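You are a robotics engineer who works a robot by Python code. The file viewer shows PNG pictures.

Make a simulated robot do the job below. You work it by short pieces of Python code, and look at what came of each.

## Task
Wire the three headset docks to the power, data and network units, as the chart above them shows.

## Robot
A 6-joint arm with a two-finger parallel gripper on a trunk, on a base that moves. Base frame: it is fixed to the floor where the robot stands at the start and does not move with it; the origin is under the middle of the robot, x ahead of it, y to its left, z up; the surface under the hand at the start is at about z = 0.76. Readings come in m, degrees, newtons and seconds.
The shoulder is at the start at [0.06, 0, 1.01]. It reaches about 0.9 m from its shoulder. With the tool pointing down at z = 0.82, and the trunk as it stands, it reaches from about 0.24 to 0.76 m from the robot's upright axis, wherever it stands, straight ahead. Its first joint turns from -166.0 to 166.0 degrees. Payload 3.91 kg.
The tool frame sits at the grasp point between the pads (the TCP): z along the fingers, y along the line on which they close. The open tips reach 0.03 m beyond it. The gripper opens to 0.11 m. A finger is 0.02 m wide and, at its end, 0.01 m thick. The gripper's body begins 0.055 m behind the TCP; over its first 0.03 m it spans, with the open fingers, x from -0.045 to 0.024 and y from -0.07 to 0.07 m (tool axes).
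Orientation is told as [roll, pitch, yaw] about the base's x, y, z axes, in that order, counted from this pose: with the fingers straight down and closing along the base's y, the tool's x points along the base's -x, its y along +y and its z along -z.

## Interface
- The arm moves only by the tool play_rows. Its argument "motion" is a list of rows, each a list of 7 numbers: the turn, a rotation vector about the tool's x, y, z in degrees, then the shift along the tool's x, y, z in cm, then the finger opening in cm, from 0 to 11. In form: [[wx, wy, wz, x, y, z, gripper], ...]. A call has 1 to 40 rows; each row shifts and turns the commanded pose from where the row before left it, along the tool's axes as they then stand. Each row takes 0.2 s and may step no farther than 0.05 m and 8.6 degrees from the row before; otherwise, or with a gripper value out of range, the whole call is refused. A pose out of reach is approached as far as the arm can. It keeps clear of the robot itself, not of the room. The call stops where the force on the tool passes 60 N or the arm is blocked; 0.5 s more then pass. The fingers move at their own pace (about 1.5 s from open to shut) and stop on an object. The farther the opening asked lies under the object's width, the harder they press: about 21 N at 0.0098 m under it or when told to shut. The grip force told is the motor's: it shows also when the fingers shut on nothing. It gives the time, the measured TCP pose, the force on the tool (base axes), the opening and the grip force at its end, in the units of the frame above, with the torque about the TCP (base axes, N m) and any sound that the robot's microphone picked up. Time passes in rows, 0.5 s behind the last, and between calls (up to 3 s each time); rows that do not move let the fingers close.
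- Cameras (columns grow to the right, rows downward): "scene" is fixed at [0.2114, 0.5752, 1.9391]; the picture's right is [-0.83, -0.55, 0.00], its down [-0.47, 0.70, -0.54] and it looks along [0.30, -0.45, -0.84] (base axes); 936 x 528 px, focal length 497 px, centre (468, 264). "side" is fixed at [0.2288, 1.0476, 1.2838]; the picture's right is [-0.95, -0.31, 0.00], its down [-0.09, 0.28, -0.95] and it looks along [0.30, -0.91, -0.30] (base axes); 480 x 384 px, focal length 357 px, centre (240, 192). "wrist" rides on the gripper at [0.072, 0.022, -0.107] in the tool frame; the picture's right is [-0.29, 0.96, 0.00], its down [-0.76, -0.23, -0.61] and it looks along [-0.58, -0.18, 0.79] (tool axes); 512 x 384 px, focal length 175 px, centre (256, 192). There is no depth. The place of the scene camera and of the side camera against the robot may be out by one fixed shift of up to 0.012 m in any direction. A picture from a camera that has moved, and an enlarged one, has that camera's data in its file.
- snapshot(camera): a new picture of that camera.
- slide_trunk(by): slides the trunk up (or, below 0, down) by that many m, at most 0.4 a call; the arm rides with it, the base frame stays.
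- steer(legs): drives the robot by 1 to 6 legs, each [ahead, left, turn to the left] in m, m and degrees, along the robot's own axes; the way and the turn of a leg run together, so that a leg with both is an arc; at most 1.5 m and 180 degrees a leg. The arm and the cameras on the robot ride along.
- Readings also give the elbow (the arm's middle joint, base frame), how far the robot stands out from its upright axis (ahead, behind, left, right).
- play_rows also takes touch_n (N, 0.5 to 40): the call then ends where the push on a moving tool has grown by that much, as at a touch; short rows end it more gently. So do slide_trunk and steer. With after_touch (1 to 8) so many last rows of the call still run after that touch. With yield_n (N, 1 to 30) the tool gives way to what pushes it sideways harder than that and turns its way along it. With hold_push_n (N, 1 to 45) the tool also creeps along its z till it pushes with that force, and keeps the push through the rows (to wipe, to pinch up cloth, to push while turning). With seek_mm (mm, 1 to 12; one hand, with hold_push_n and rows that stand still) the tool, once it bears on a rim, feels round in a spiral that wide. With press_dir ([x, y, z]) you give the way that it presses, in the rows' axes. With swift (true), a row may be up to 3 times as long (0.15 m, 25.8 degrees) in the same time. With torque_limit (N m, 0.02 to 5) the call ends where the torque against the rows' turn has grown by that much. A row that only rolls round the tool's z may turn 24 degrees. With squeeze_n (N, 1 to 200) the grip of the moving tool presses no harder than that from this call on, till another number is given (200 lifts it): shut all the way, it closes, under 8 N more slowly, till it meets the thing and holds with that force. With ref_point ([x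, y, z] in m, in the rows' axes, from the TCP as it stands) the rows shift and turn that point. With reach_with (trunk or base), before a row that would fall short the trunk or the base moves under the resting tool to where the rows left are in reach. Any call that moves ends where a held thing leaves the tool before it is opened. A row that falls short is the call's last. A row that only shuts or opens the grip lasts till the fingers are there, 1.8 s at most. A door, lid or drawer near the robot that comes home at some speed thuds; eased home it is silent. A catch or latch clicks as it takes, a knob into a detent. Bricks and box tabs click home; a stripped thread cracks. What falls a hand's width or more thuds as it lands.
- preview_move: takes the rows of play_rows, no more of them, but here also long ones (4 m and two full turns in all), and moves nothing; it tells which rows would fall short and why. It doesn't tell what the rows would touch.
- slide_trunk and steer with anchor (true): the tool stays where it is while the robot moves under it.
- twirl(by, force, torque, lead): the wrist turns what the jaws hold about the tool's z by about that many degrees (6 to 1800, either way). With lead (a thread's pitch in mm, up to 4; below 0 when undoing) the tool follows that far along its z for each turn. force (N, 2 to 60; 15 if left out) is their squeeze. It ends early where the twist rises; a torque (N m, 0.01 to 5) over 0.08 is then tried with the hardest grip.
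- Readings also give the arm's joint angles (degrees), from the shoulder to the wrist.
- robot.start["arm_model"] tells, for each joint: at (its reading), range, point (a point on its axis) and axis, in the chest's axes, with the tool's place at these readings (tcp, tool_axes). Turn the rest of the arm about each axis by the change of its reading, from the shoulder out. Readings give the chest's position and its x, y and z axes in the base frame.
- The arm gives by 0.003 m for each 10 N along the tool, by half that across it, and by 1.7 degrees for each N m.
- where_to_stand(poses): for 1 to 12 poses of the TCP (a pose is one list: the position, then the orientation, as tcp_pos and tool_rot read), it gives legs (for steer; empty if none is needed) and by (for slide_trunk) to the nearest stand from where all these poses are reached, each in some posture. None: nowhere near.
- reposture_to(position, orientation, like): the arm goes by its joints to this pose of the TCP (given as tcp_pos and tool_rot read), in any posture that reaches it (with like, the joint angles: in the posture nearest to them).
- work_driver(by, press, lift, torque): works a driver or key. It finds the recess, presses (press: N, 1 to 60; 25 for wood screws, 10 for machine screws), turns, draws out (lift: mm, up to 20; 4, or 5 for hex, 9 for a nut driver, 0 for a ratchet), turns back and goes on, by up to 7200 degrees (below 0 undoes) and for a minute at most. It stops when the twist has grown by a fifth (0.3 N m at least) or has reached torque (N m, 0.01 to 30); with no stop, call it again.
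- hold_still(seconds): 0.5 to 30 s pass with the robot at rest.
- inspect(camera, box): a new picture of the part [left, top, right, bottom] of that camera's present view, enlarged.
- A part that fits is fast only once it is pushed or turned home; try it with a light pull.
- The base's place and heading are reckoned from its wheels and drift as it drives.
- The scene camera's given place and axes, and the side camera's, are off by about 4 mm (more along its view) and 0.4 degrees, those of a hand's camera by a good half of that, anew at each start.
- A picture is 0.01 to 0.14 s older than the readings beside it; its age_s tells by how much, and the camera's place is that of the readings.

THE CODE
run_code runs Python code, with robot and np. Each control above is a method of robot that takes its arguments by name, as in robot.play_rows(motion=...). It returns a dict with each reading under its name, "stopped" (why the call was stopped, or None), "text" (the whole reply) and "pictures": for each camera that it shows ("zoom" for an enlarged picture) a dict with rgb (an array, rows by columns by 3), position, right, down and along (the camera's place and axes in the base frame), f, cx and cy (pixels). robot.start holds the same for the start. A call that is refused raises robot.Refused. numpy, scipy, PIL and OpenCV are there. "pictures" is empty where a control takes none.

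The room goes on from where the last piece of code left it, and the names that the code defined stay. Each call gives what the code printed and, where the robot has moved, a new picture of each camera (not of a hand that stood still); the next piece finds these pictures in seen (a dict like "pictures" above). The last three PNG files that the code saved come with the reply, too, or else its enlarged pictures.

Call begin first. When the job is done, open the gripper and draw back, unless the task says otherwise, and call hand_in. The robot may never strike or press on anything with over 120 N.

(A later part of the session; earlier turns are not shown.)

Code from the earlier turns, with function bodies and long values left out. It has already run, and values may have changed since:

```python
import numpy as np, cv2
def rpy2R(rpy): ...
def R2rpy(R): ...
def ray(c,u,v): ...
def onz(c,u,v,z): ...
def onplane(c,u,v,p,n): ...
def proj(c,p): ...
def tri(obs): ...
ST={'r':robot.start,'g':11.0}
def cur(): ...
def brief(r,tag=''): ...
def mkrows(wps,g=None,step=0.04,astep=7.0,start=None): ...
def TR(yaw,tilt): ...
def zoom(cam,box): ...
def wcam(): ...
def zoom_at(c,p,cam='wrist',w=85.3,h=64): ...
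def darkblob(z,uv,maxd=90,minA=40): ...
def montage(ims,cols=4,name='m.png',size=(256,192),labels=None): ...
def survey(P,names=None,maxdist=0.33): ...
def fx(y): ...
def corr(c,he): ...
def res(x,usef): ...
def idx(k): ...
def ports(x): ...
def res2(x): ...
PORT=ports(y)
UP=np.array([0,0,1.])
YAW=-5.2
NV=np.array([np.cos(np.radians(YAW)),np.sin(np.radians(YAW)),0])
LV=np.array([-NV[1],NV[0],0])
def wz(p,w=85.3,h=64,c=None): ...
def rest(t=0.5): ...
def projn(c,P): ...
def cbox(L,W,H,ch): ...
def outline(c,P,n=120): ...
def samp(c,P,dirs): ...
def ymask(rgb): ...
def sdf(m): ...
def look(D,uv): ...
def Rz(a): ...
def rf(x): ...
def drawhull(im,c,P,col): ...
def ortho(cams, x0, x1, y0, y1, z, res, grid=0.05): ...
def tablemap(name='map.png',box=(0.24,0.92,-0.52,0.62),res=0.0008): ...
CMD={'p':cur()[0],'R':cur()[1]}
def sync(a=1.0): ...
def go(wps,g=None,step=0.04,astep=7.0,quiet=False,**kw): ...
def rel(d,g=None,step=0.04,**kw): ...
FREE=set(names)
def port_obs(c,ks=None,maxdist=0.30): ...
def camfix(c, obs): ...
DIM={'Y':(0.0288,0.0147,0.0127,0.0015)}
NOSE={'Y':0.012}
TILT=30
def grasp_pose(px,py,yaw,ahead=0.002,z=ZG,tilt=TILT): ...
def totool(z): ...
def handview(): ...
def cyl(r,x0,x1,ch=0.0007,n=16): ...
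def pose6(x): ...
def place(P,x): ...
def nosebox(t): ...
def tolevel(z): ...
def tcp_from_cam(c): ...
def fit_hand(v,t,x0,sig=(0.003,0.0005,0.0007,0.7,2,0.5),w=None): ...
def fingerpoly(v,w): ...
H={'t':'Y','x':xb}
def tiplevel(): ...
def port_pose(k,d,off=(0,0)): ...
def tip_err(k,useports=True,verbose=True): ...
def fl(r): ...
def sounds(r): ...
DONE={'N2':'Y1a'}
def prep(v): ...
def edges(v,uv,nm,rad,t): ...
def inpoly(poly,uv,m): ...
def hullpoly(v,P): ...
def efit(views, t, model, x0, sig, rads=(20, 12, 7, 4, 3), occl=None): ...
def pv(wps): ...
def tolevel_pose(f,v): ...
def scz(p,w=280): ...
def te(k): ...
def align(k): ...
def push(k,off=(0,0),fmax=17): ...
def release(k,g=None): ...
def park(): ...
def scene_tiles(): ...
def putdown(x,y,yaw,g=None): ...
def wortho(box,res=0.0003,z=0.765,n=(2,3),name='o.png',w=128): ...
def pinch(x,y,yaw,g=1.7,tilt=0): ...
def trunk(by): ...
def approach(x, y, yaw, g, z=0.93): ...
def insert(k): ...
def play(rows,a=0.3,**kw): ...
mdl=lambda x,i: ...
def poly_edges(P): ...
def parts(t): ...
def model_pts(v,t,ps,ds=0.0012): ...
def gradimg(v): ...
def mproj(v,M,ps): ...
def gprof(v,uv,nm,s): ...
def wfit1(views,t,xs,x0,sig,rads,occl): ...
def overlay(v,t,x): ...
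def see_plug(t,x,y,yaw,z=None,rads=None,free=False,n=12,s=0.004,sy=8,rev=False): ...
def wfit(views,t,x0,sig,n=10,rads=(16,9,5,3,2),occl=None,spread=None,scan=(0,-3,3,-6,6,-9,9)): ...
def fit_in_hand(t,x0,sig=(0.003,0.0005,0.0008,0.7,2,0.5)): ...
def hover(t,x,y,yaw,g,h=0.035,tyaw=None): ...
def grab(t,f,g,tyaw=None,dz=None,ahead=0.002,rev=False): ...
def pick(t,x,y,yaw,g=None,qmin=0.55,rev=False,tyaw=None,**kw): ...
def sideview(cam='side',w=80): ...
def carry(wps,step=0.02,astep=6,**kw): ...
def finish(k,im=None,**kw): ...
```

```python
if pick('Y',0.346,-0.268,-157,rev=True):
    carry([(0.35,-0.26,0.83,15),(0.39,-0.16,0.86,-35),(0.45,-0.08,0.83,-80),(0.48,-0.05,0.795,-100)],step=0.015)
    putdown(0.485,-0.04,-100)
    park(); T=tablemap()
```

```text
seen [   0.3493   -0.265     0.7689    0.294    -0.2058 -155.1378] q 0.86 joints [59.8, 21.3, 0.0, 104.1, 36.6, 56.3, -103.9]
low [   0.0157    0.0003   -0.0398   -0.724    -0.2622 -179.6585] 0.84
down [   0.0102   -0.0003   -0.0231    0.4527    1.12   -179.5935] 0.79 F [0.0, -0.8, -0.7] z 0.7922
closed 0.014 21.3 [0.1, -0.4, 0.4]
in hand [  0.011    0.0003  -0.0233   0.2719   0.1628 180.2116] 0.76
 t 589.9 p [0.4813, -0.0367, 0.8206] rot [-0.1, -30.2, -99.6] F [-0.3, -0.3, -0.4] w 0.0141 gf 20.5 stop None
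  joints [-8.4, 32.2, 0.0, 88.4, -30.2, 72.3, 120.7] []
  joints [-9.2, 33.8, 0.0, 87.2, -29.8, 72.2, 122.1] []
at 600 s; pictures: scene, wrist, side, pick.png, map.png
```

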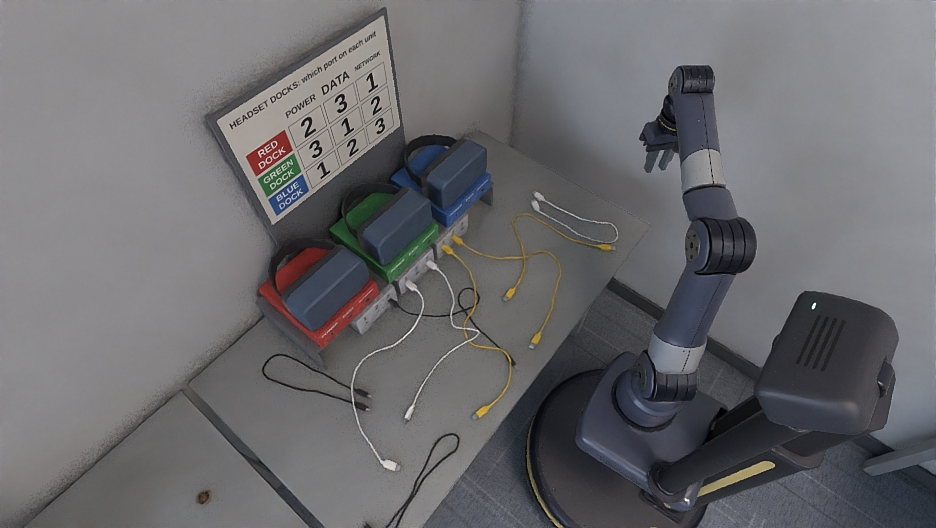

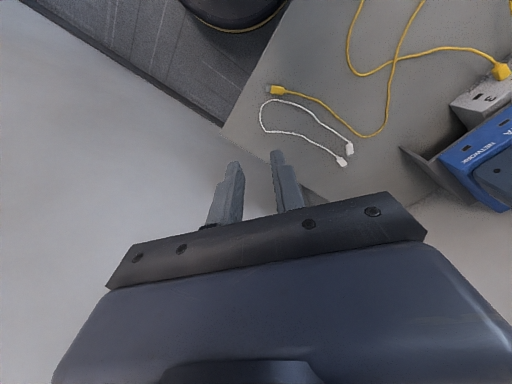

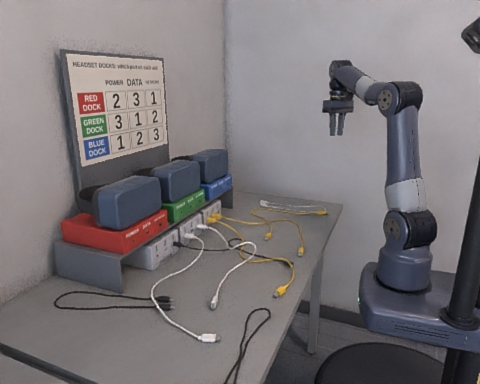

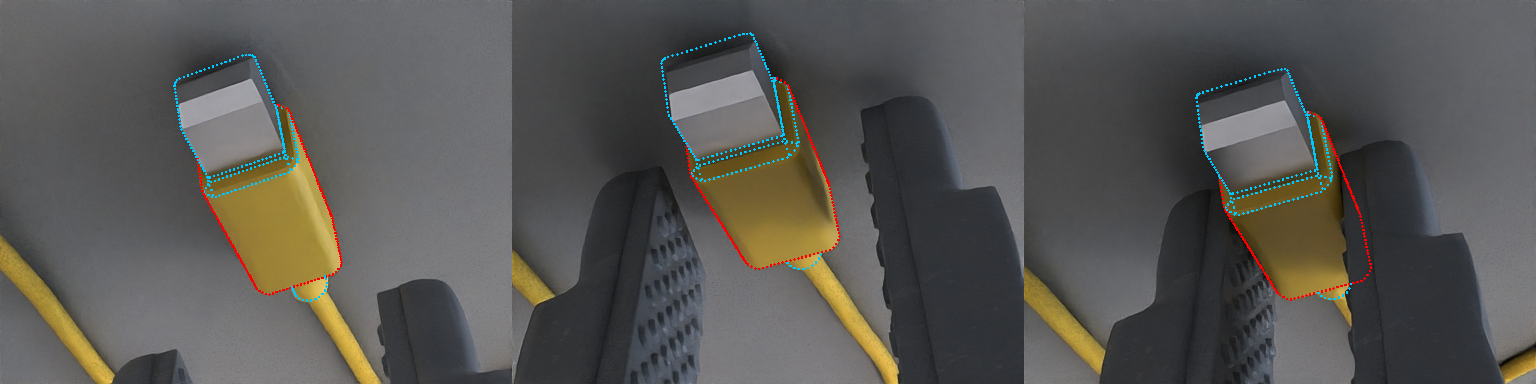

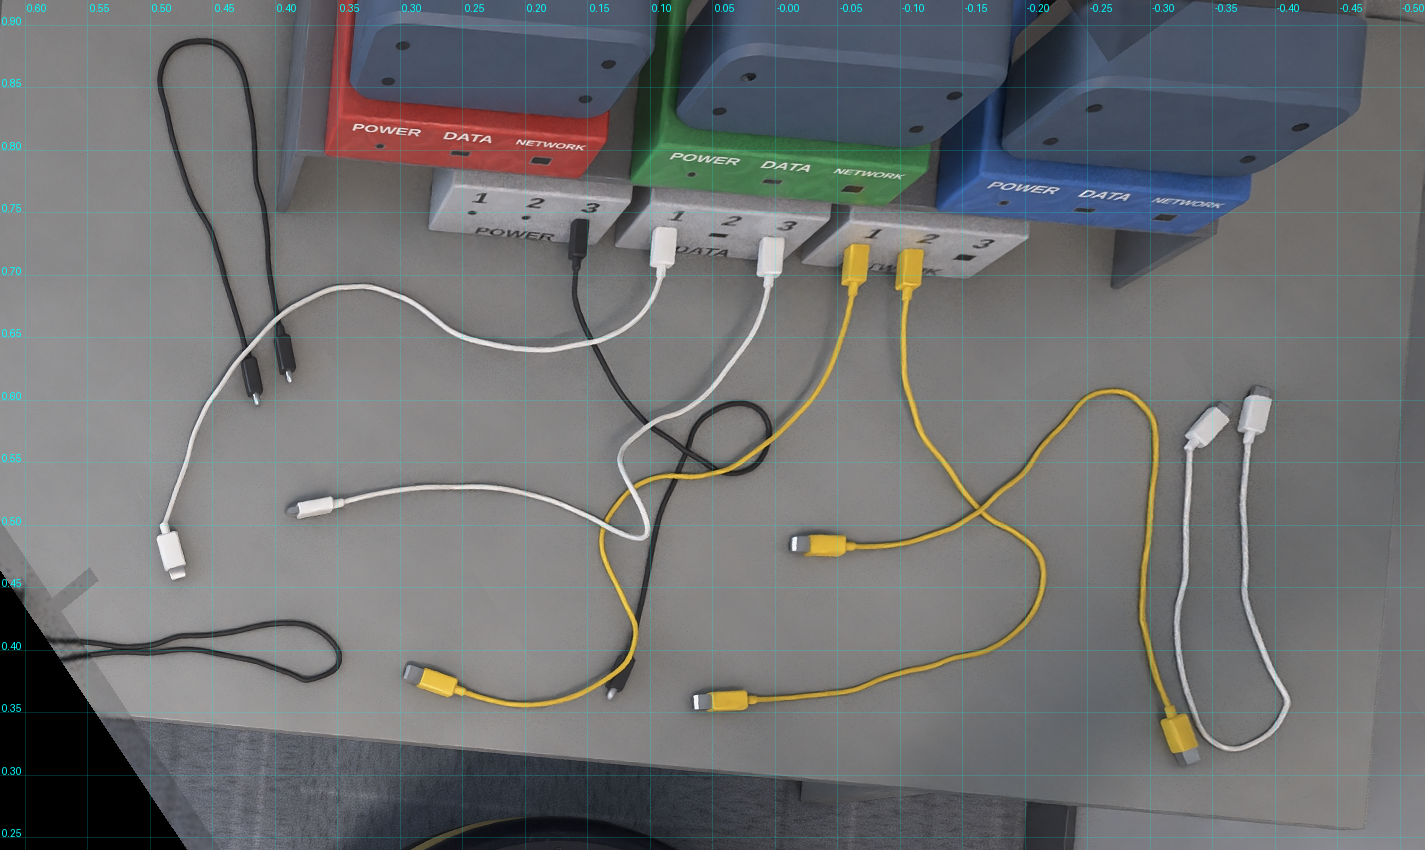

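```python
if pick('Y',0.484,-0.041,88):
    carry([(0.49,-0.04,0.82,80),(0.55,-0.06,0.85,35),(0.60,-0.11,0.845,0),(0.62,-0.124,0.825,-5.2)],step=0.015)
    im=align('N3'); print(finish('N3',im))
    if 'N3' in DONE: park(); T=tablemap()
```

```text
seen [ 0.4817 -0.0395  0.7692 -0.304   0.4353 88.4412] q 0.83 joints [20.6, 32.5, 0.0, 86.6, 29.6, 73.7, -120.4]
low [ 0.0143  0.0008 -0.0389 -0.4789  0.5384 -0.1473] 0.81
down [ 0.0112  0.0005 -0.0224 -0.754   0.4525 -0.1025] 0.83 F [-0.5, -0.1, -0.2] z 0.7917
closed 0.0139 20.8 [0.1, -0.6, -0.1]
in hand [ 0.0116  0.0006 -0.022  -0.1616  0.1021  0.0392] 0.69
 t 615.8 p [0.6075, -0.1227, 0.8477] rot [-0.4, -29.9, -5.1] F [1.2, 0.6, -0.2] w 0.014 gf 21.6 stop None
  joints [14.3, 31.9, 0.0, 83.1, 7.5, 35.6, -14.1] []
in hand [ 0.011   0.0007 -0.0217 -0.2745  0.3771  0.1556] 0.69 change mm [-0.6  0.   0.3]
 at [-16.9   0.8   1.1] 1
 at [-5.2 -0.6 -0.5] 1
   [-3.4 -2.3 -0.2] [-0.6  0.8  0.6] []
   [-1.  -2.4 -1.3] [-2.4  0.1  0.1] []
   [-1.1 -2.  -0.7] [-5.8 -0.6 -0.2] []
ON THE FACE
False
at 622 s; pictures: scene, wrist, side, pick.png, ins.png
```

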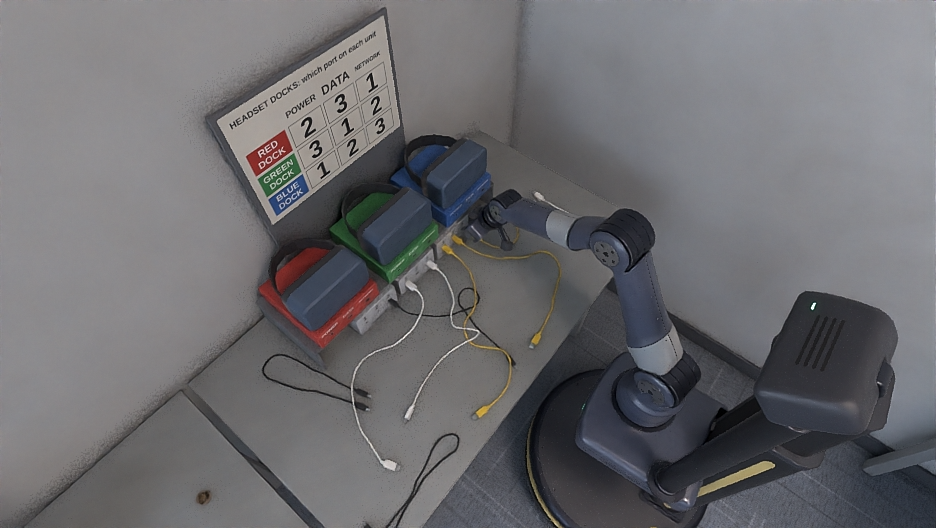

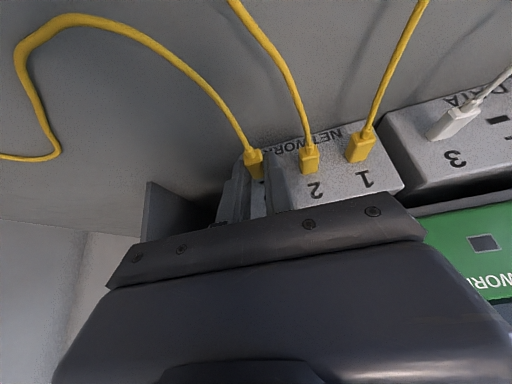

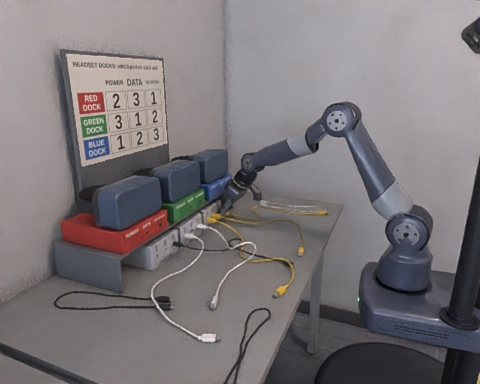

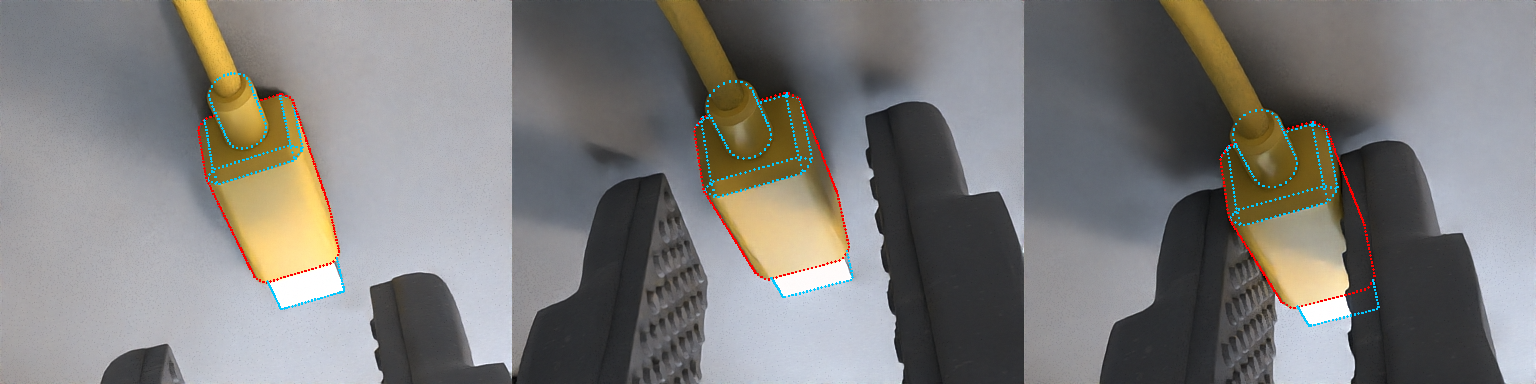

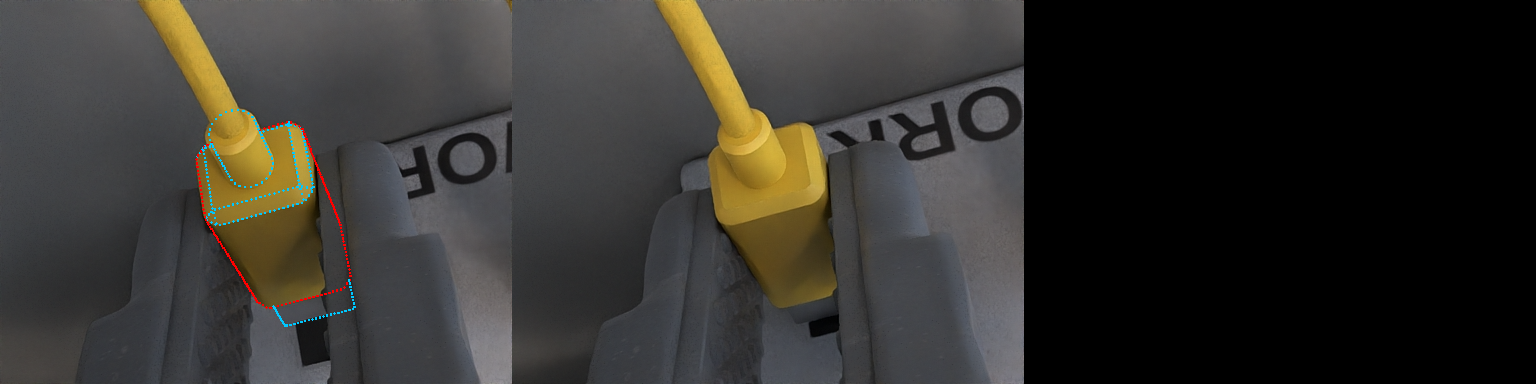

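```python
def push(k,off=(0,0),fmax=16):
    off=np.array([0,*off]); e,n=te(k); e=e-off
    rel((-0.004-e[0])*NV-e[1]*LV-e[2]*UP,step=0.004,quiet=True); rest()
    snap=False; F=np.zeros(3); inside=False; face=0
    for i in range(40):
        e,n=te(k); e=e-off
        if not inside:
            lat=max(abs(e[1]),abs(e[2])); print(' at',np.round(e*1000,1),n,F)
            if e[0]>0.0018: inside=True
            elif F[0]<-5:
                face+=1; print('ON THE FACE')
                if face>2: return False
                r=rel(-0.0045*NV,quiet=True,a=0); r=rel(-e[1]*LV-e[2]*UP,quiet=True,a=0); F=fl(r); continue
            else:
                fw=0.0015 if (lat<0.0009 or e[0]<-0.004) else 0
                gain=0.7 if lat>0.0004 else 0
                r=rel(fw*NV-gain*(e[1]*LV+e[2]*UP),step=0.002,quiet=True,a=0); F=fl(r); continue
        r=rel((0.002 if F[0]>-7 else 0.0015)*NV,step=0.001,quiet=True,a=0); F=fl(r); so=sounds(r); snap|=bool(so)
        e,n=te(k); print('  ',np.round(e*1000,1),F,so)
        if F[0]<-fmax or max(abs(F[1]),abs(F[2]))>12: break
    H['depth']=e[0]; H['snap']=snap; print('depth',round(e[0]*1000,1),'of',NOSE[H['t']]*1000,'snap',snap)
    return e[0]>NOSE[H['t']]-0.002 and snap
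def release(k,g=None):
    for i in range(14):
        F=fl(ST['r']); r=rel(-(0.002 if F[0]<-5 else 0.001)*NV,step=0.001,quiet=True,a=0)
        if fl(r)[0]>1.5: break
    e,n=te(k); print('pull',fl(r),'depth',np.round(e*1000,1),sounds(r))
    if e[0]<H['depth']-(0.0008 if n>=3 else 0.0018): print('CAME BACK OUT'); return None
    r=rel(0.001*NV,quiet=True,a=0)
    r=play([[0,0,0,0,0,0,g or round(ST['r']['gripper_width']*100+0.9,1)]])
    go([(CMD['p']-0.03*CMD['R'][:,2],CMD['R'])],step=0.01,quiet=True); rel(-0.03*NV+0.02*UP,quiet=True); rest()
    FREE.discard(k); v=wz(PORT[k]-0.015*NV); t=H['t']
    x0=np.r_[PORT[k]-NV*DIM[t][0]/2,0,0,YAW]; return overlay(v,t,x0)
rel(-0.004*NV,quiet=True,a=0); rest()
print(finish('N3'))
if 'N3' in DONE: park(); T=tablemap()
```

```text
at [-3.7 -0.4 -0.2] 1 [0. 0. 0.]
 at [-2.9 -0.2 -0. ] 1 [ 0.5  0.2 -1. ]
 at [-1.4  0.5  0.1] 1 [ 0.4 -0.6  0. ]
 at [-0.3 -0.1  0.3] 1 [ 0.7  0.3 -1.2]
 at [0.9 0.3 0.6] 1 [-1.5 -0.1  1.6]
 at [2.3 0.3 0.5] 1 [-1.6  0.1  0.5]
   [3.1 0.2 0.8] [-3.  -0.9  2.3] []
   [4.2 0.3 0.1] [-4.  -1.6  4.2] []
   [6.3 0.7 0.6] [-7.2  0.1  1.5] []
   [6.5 0.8 0.6] [-8.  -0.3  3.1] []
   [7.7 0.6 1.3] [-11.2  -0.8   4.1] []
   [9.5 0.6 1. ] [-7.4 -0.4  2.3] []
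   [11.6  0.5  0. ] [-7.7 -0.9  4.8] ['heard: snap']
   [11.5  0.6  0.5] [-10.5   0.7   4.3] []
   [12.   0.3  0.9] [-12.4  -2.4   4.8] []
   [13.   0.5  1.1] [-18.2  -1.9   5. ] []
depth 13.0 of 12.0 snap True
pull [3.2 0.9 3.8] depth [12.5  0.3  0.7] []
True
at 646 s; pictures: scene, wrist, side, ins.png, map.png
```

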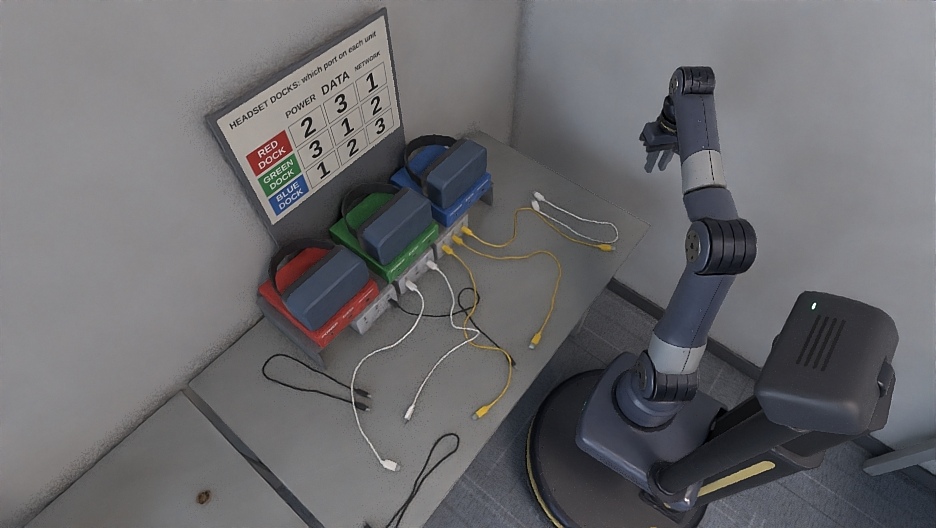

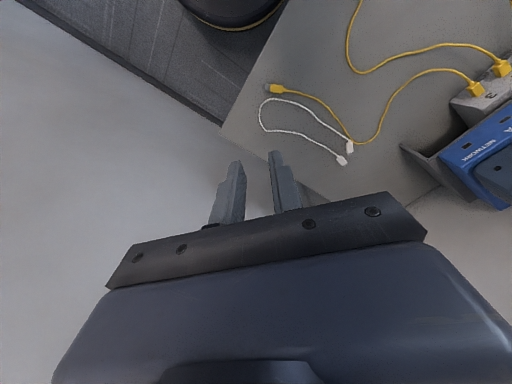

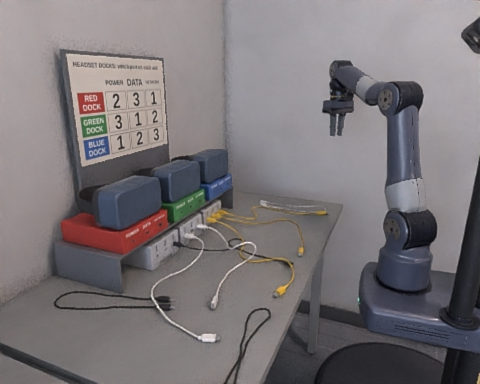

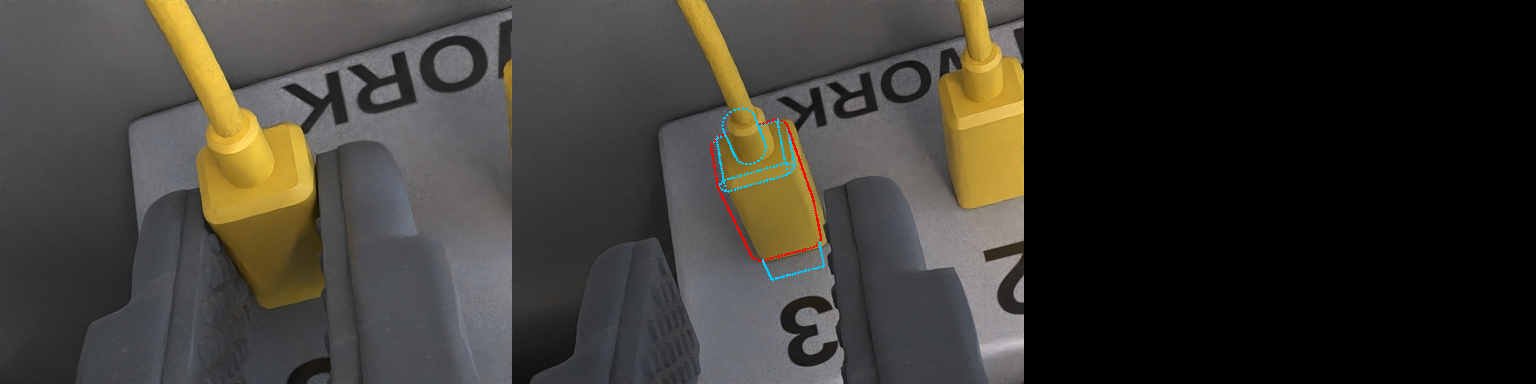

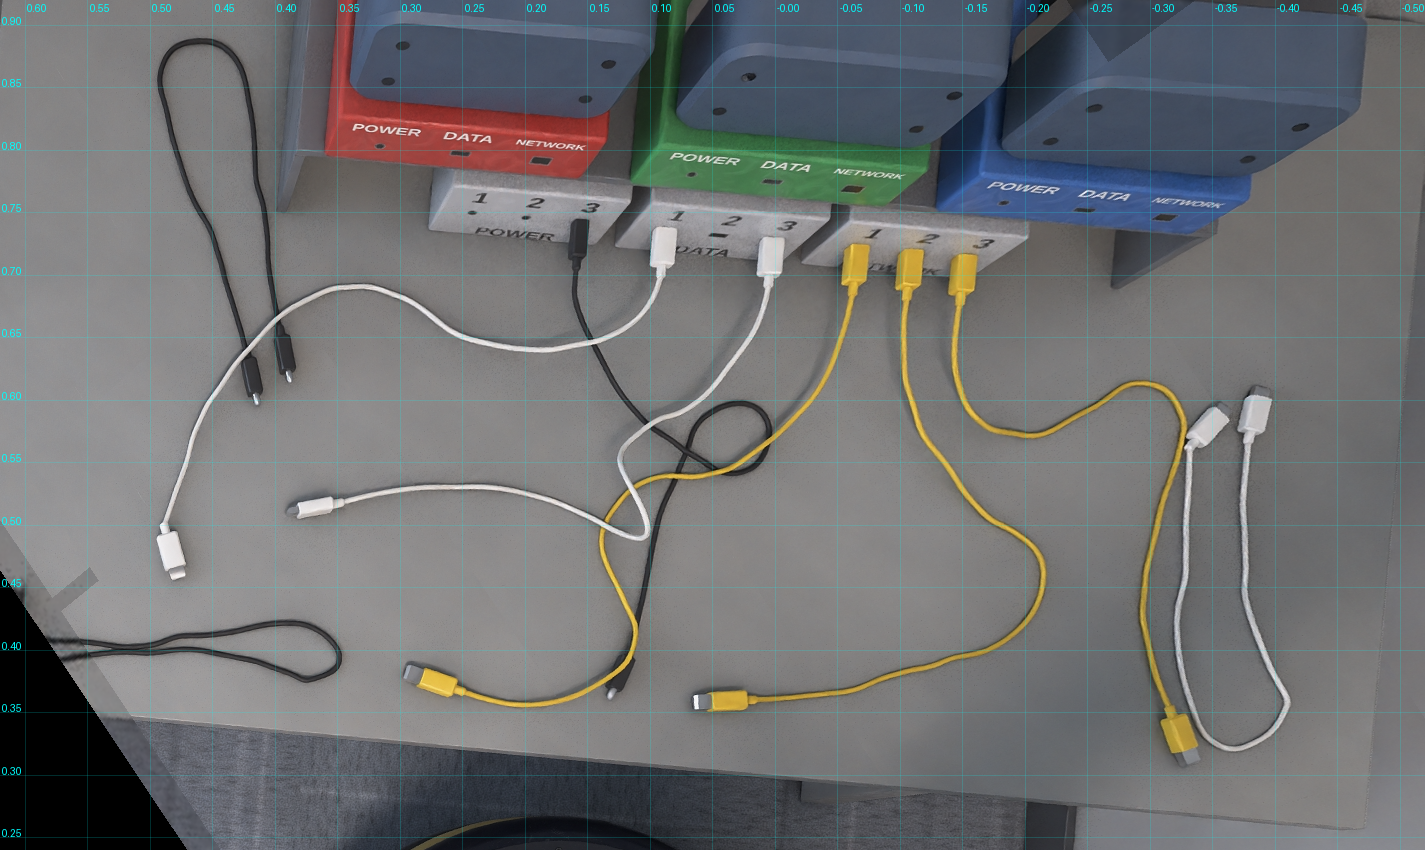

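```python
go([([0.322,-0.37,0.90],TR(-90,0))],g=1.7,quiet=True)
ims=pinch(0.321,-0.368,-90)
rel([0,0,0.006],quiet=True); rel([0.003,-0.04,0],step=0.01,quiet=True); rel([0,0,-0.004],quiet=True)
play([[0,0,0,0,0,0,1.6]],squeeze_n=200); rel([0,0,0.03],step=0.01,quiet=True); rel([0,0,0.07],quiet=True)
ok=pick('Y',0.334,-0.322,-160,g=2.4); print(ok)
```

```text
t 652.7 p [0.3209, -0.3672, 0.789] rot [0.0, 0.0, -89.9] F [0.8, 0.6, 1.4] w 0.0171 gf 0.1 stop stopped in row 10: the force on the tool changed by as much as was asked; the commanded pose now lies on the row's line, as far along as the tool got
 t 656.2 p [0.3211, -0.3673, 0.791] rot [0.0, 0.1, -89.9] F [0.0, 0.4, 0.9] w 0.0032 gf 13.5 stop None
seen [   0.333    -0.3202    0.7694   -0.1509    0.4923 -159.7658] q 0.8 joints [36.4, 35.8, 0.0, 81.0, -24.7, 81.5, 131.1]
low [ 0.0142  0.0013 -0.0381 -0.4468  0.334   0.0057] 0.79
down [ 0.0119  0.0007 -0.0221 -0.5645  0.2362  0.1348] 0.8 F [1.0, -0.1, 0.2] z 0.7915
closed 0.0141 20.9 [-0.2, 0.1, 1.4]
in hand [ 0.0107  0.0007 -0.0223 -0.2316  0.8274  0.1351] 0.71
True
at 671 s; pictures: scene, wrist, side, pick.png
```

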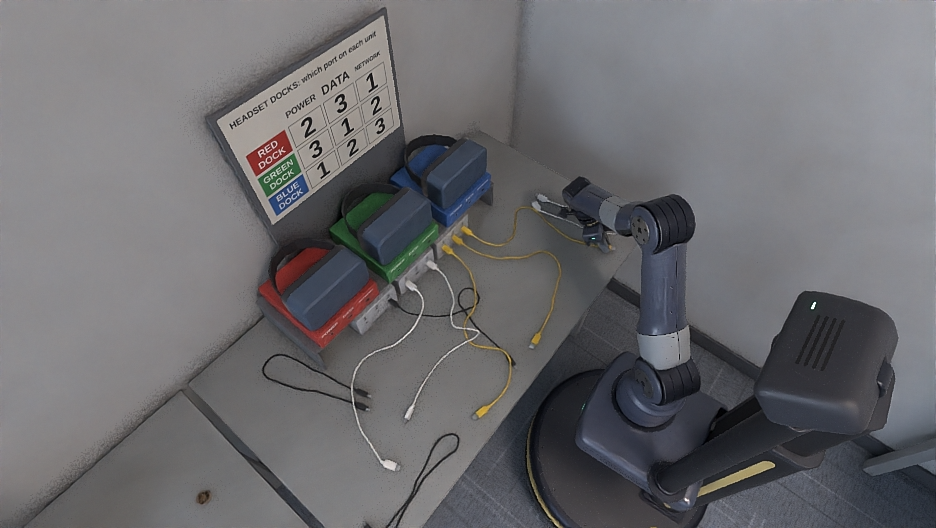

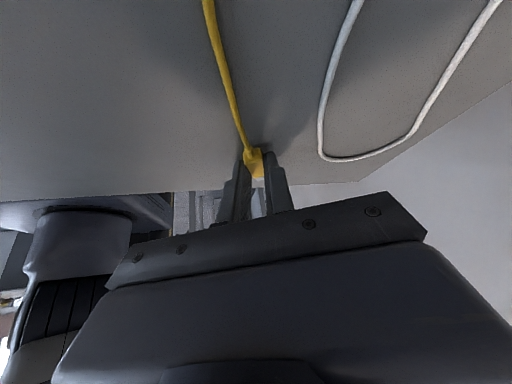

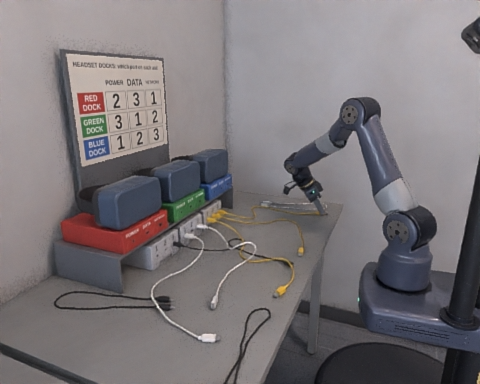

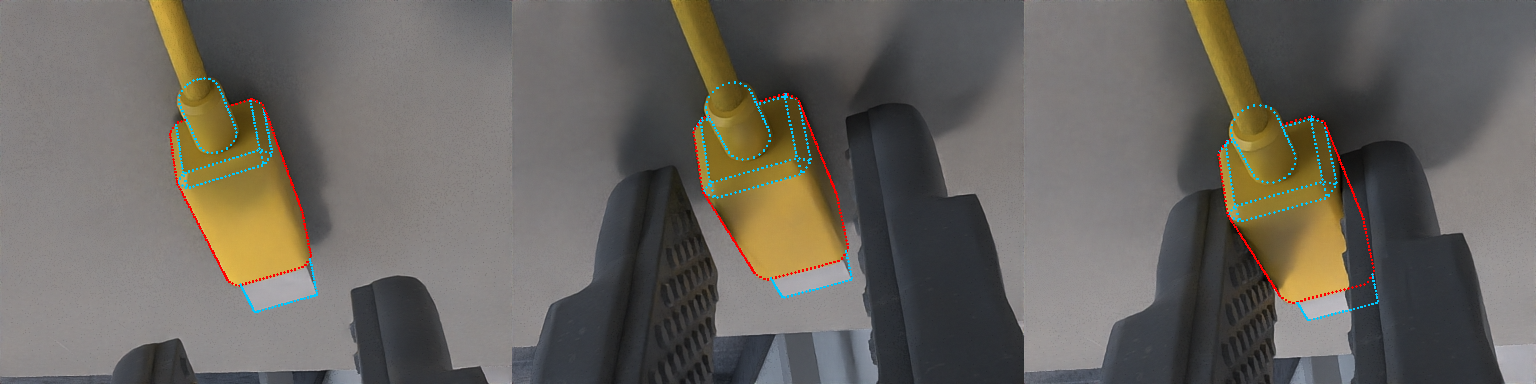

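```python
carry([(0.32,-0.31,0.82,-155),(0.25,-0.29,0.86,-140),(0.28,-0.32,0.89,-95),(0.42,-0.32,0.92,-45),(0.55,-0.24,0.92,-12),(0.61,-0.215,0.905,-5.2)],step=0.015)
im=align('BN'); montage([im,sideview()],cols=2,size=(640,480))
```

```text
t 680.3 p [0.6006, -0.2138, 0.9261] rot [-0.1, -30.0, -5.0] F [0.0, -0.6, 0.4] w 0.0142 gf 20.7 stop None
  joints [25.1, 30.5, 0.0, 70.7, 12.7, 50.9, -25.7] []
in hand [ 0.0105  0.0009 -0.0222 -0.4741  0.6511 -0.0015] 0.7 change mm [-0.2  0.1  0.1]
 at [-16.    0.9   0.4] 2
at 683 s; pictures: scene, wrist, side, m.png
```

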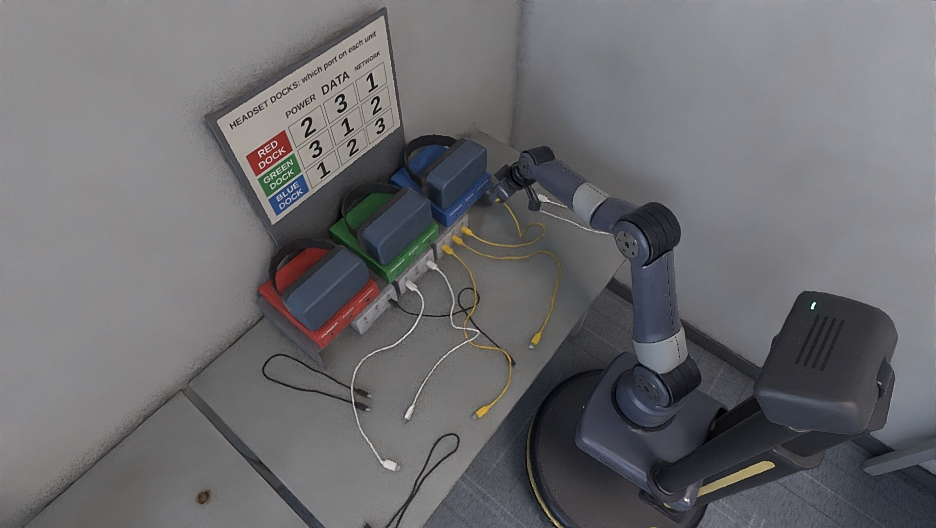

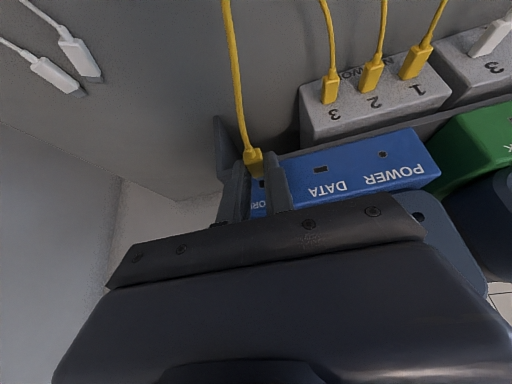

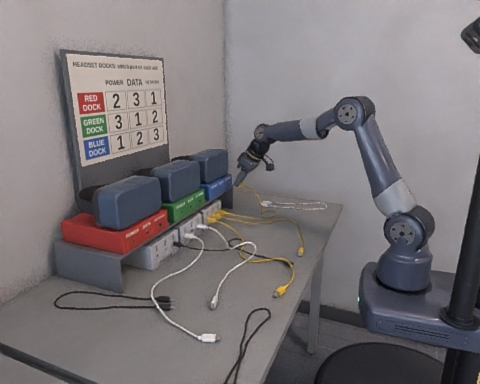

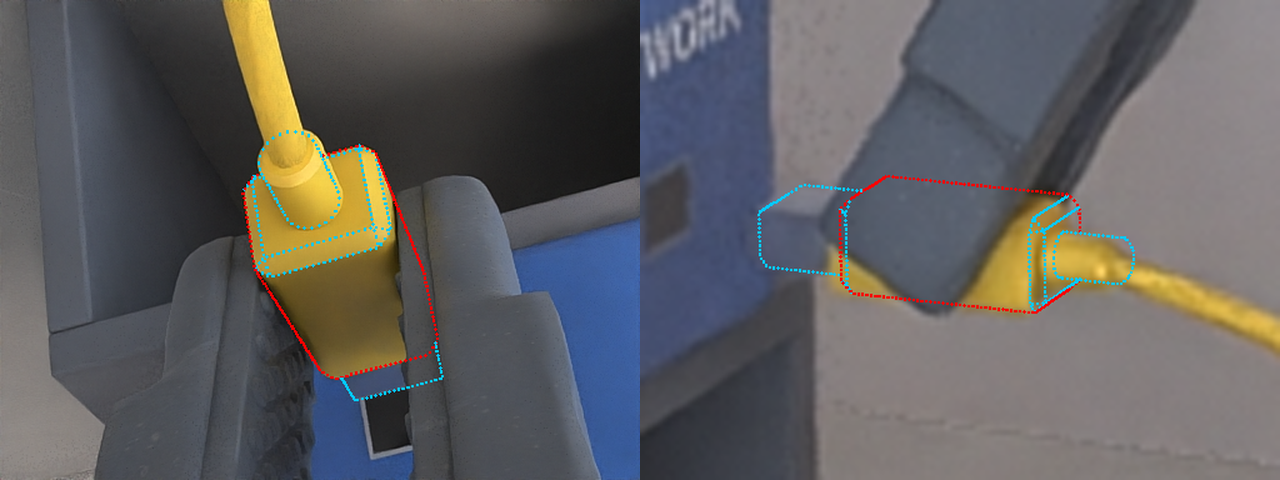

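```python
H['x']=H['x']+np.array([0.001,0,-0.0006,0,0,0])
print(finish('BN'))
if 'BN' in DONE: park(); T=tablemap()
```

```text
at [-3.4 -1.1 -0.1] 2 [0. 0. 0.]
 at [-3.1 -0.2 -0.8] 2 [ 0.7 -0.3  0.4]
 at [-2.5 -0.2 -0.8] 2 [ 0.2 -0.2  0.1]
 at [-0.6  0.1  0.3] 2 [-0.3  0.2  0.8]
 at [ 0.1 -0.1  0.6] 2 [0.5 0.1 0.5]
 at [1.7 0.2 0.5] 2 [-1.5  0.4 -0.5]
 at [2.2 0.3 0.6] 2 [-3.4  2.4 -1.8]
   [5.1 0.3 0.6] [-3.3  1.7  1.8] []
   [6.8 0.3 0.4] [-6.9  2.2  0.1] []
   [7.1 0.4 0.4] [-7.6  2.4 -0.2] []
   [7.5 0.3 0.5] [-10.6   2.8   1.3] []
   [7.8 0.3 0.5] [-11.6   2.2   0.2] []
   [10.4  0.3  0.4] [-8.7  2.6  1. ] []
   [11.8  0.3  0.3] [-8.4  3.3  2.5] ['heard: snap']
   [12.1  0.3  0.4] [-12.5   1.1   2.6] []
   [11.9  0.2  0.5] [-18.6   2.6   1.9] []
depth 11.9 of 12.0 snap True
pull [ 2.3 -1.1  3.4] depth [12.   0.2  0.6] []
True
at 704 s; pictures: scene, wrist, side, ins.png, map.png
```

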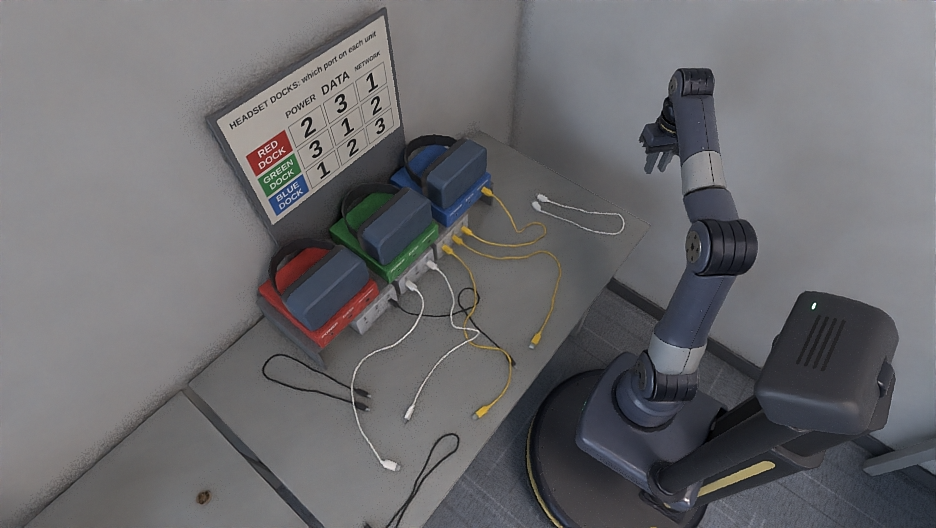

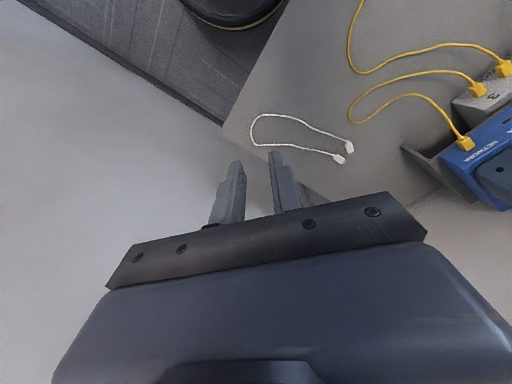

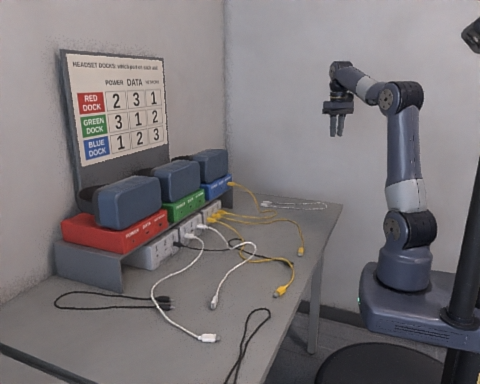

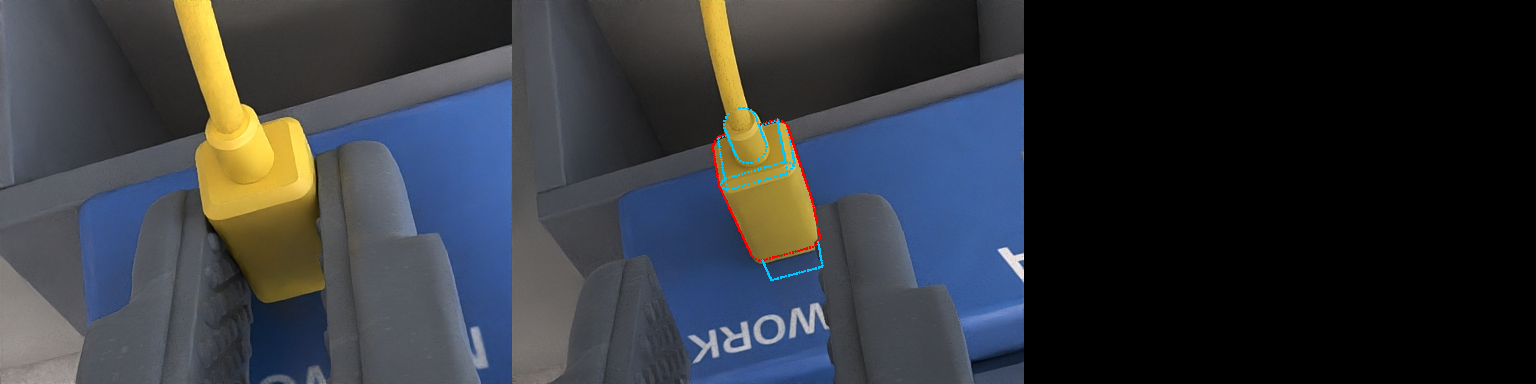

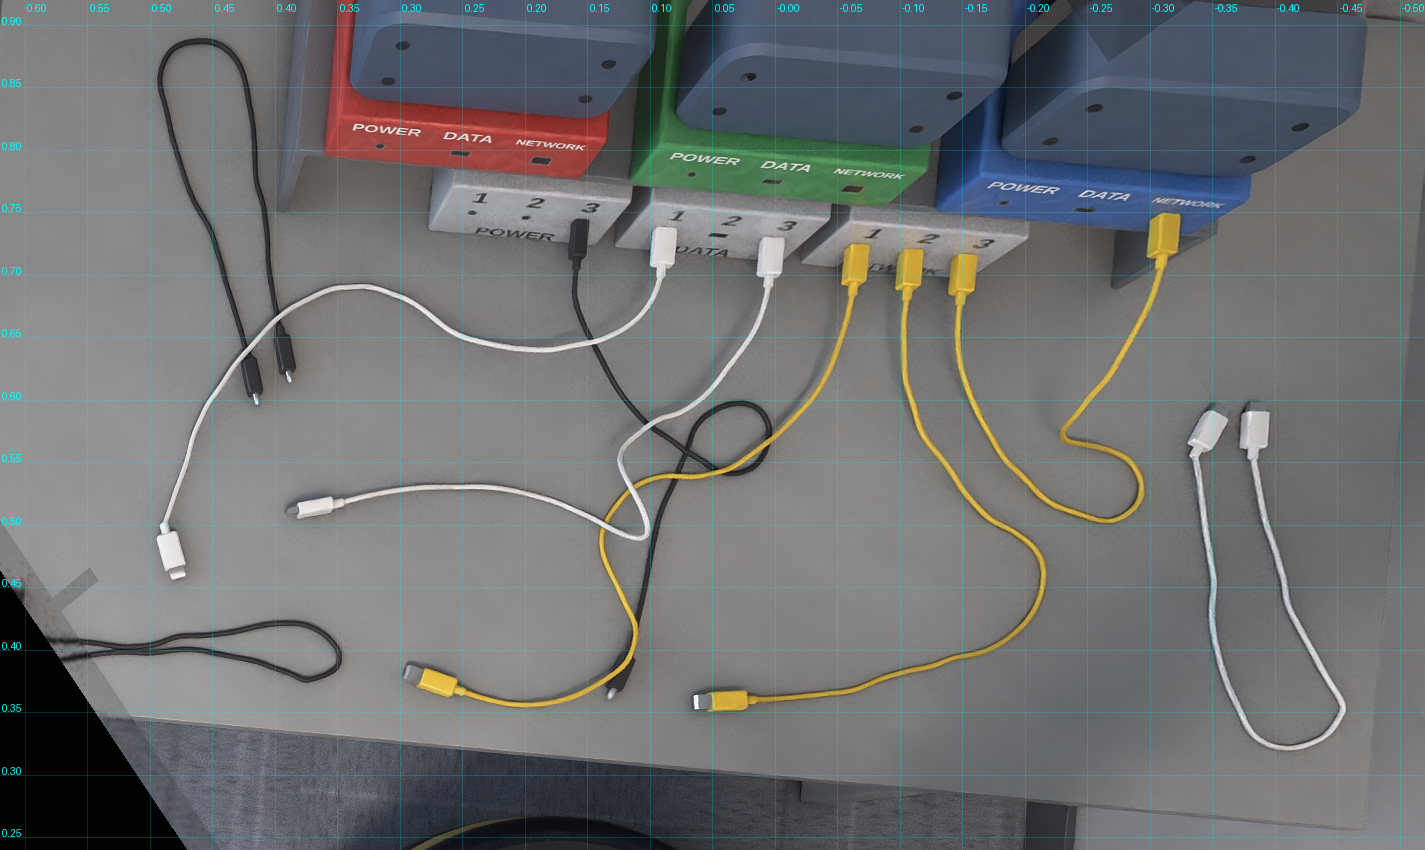

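```python
BIAS=np.array([0.0008,0,-0.0006,0,0,0])
def align(k):
    p,R=port_pose(k,0.035); go([(p+[0,0,0.004],R)],step=0.015,quiet=True,touch_n=6)
    p,R=port_pose(k,0.016); go([(p,R)],step=0.008,quiet=True,touch_n=5); rest()
    x,q,v=fit_in_hand(H['t'],H['x']); d=(x-H['x']); print('in hand',x,round(q,2),'change',np.round(d[:3]*1000,1),np.round(d[3:],1))
    im=overlay(v,H['t'],H['x'])
    if np.abs(d[:3]).max()>0.002 or np.abs(d[3:]).max()>3: im.save('slip.png'); raise RuntimeError('plug may have slipped')
    H['x']=(H['x']+x)/2+BIAS
    e,n=te(k); print(' at',np.round(e*1000,1),n)
    return im
if pick('W',0.575,-0.345,-33,g=2.5):
    carry([(0.565,-0.34,0.85,-25),(0.49,-0.22,0.90,25),(0.47,-0.04,0.90,55),(0.55,0.06,0.89,20),(0.63,0.068,0.845,-5.2)],step=0.015)
    im=align('D2'); montage([im,sideview()],cols=2,size=(640,480))
```

```text
seen [  0.5748  -0.3454   0.7667  -0.3024  -0.8028 -28.9128] q 0.7 joints [33.9, 39.6, 0.0, 74.5, 0.8, 36.0, -1.4]
low [ 0.0128  0.0001 -0.0399 -0.3268 -1.2568 -0.0669] 0.7
 t 712.9 p [0.5633, -0.3394, 0.7903] rot [-0.1, -29.6, -28.9] F [-0.8, -0.2, 1.5] w 0.0249 gf 0.1 stop stopped in row 5: the force on the tool changed by as much as was asked; the commanded pose now lies on the row's line, as far along as the tool got
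down [ 0.0124  0.0003 -0.0236 -0.7378 -1.2801  0.1009] 0.63 F [-0.8, -0.3, 2.5] z 0.7903
closed 0.016 21.1 [0.6, 1.0, 2.4]
in hand [ 0.0114  0.0006 -0.0232 -0.0604 -1.3601 -0.0853] 0.56
 t 724.6 p [0.6187, 0.0691, 0.8679] rot [0.1, -30.4, -5.2] F [-0.3, -0.4, 0.0] w 0.016 gf 21.1 stop None
  joints [-9.7, 30.8, 0.0, 81.1, -11.9, 39.0, 22.2] []
in hand [ 0.0109  0.0008 -0.023  -0.1011 -1.167   0.0782] 0.62 change [-0.5  0.2  0.2] [-0.   0.2  0.2]
 at [-16.8  -0.5  -1. ] 2
at 729 s; pictures: scene, wrist, side, pick.png, m.png
```

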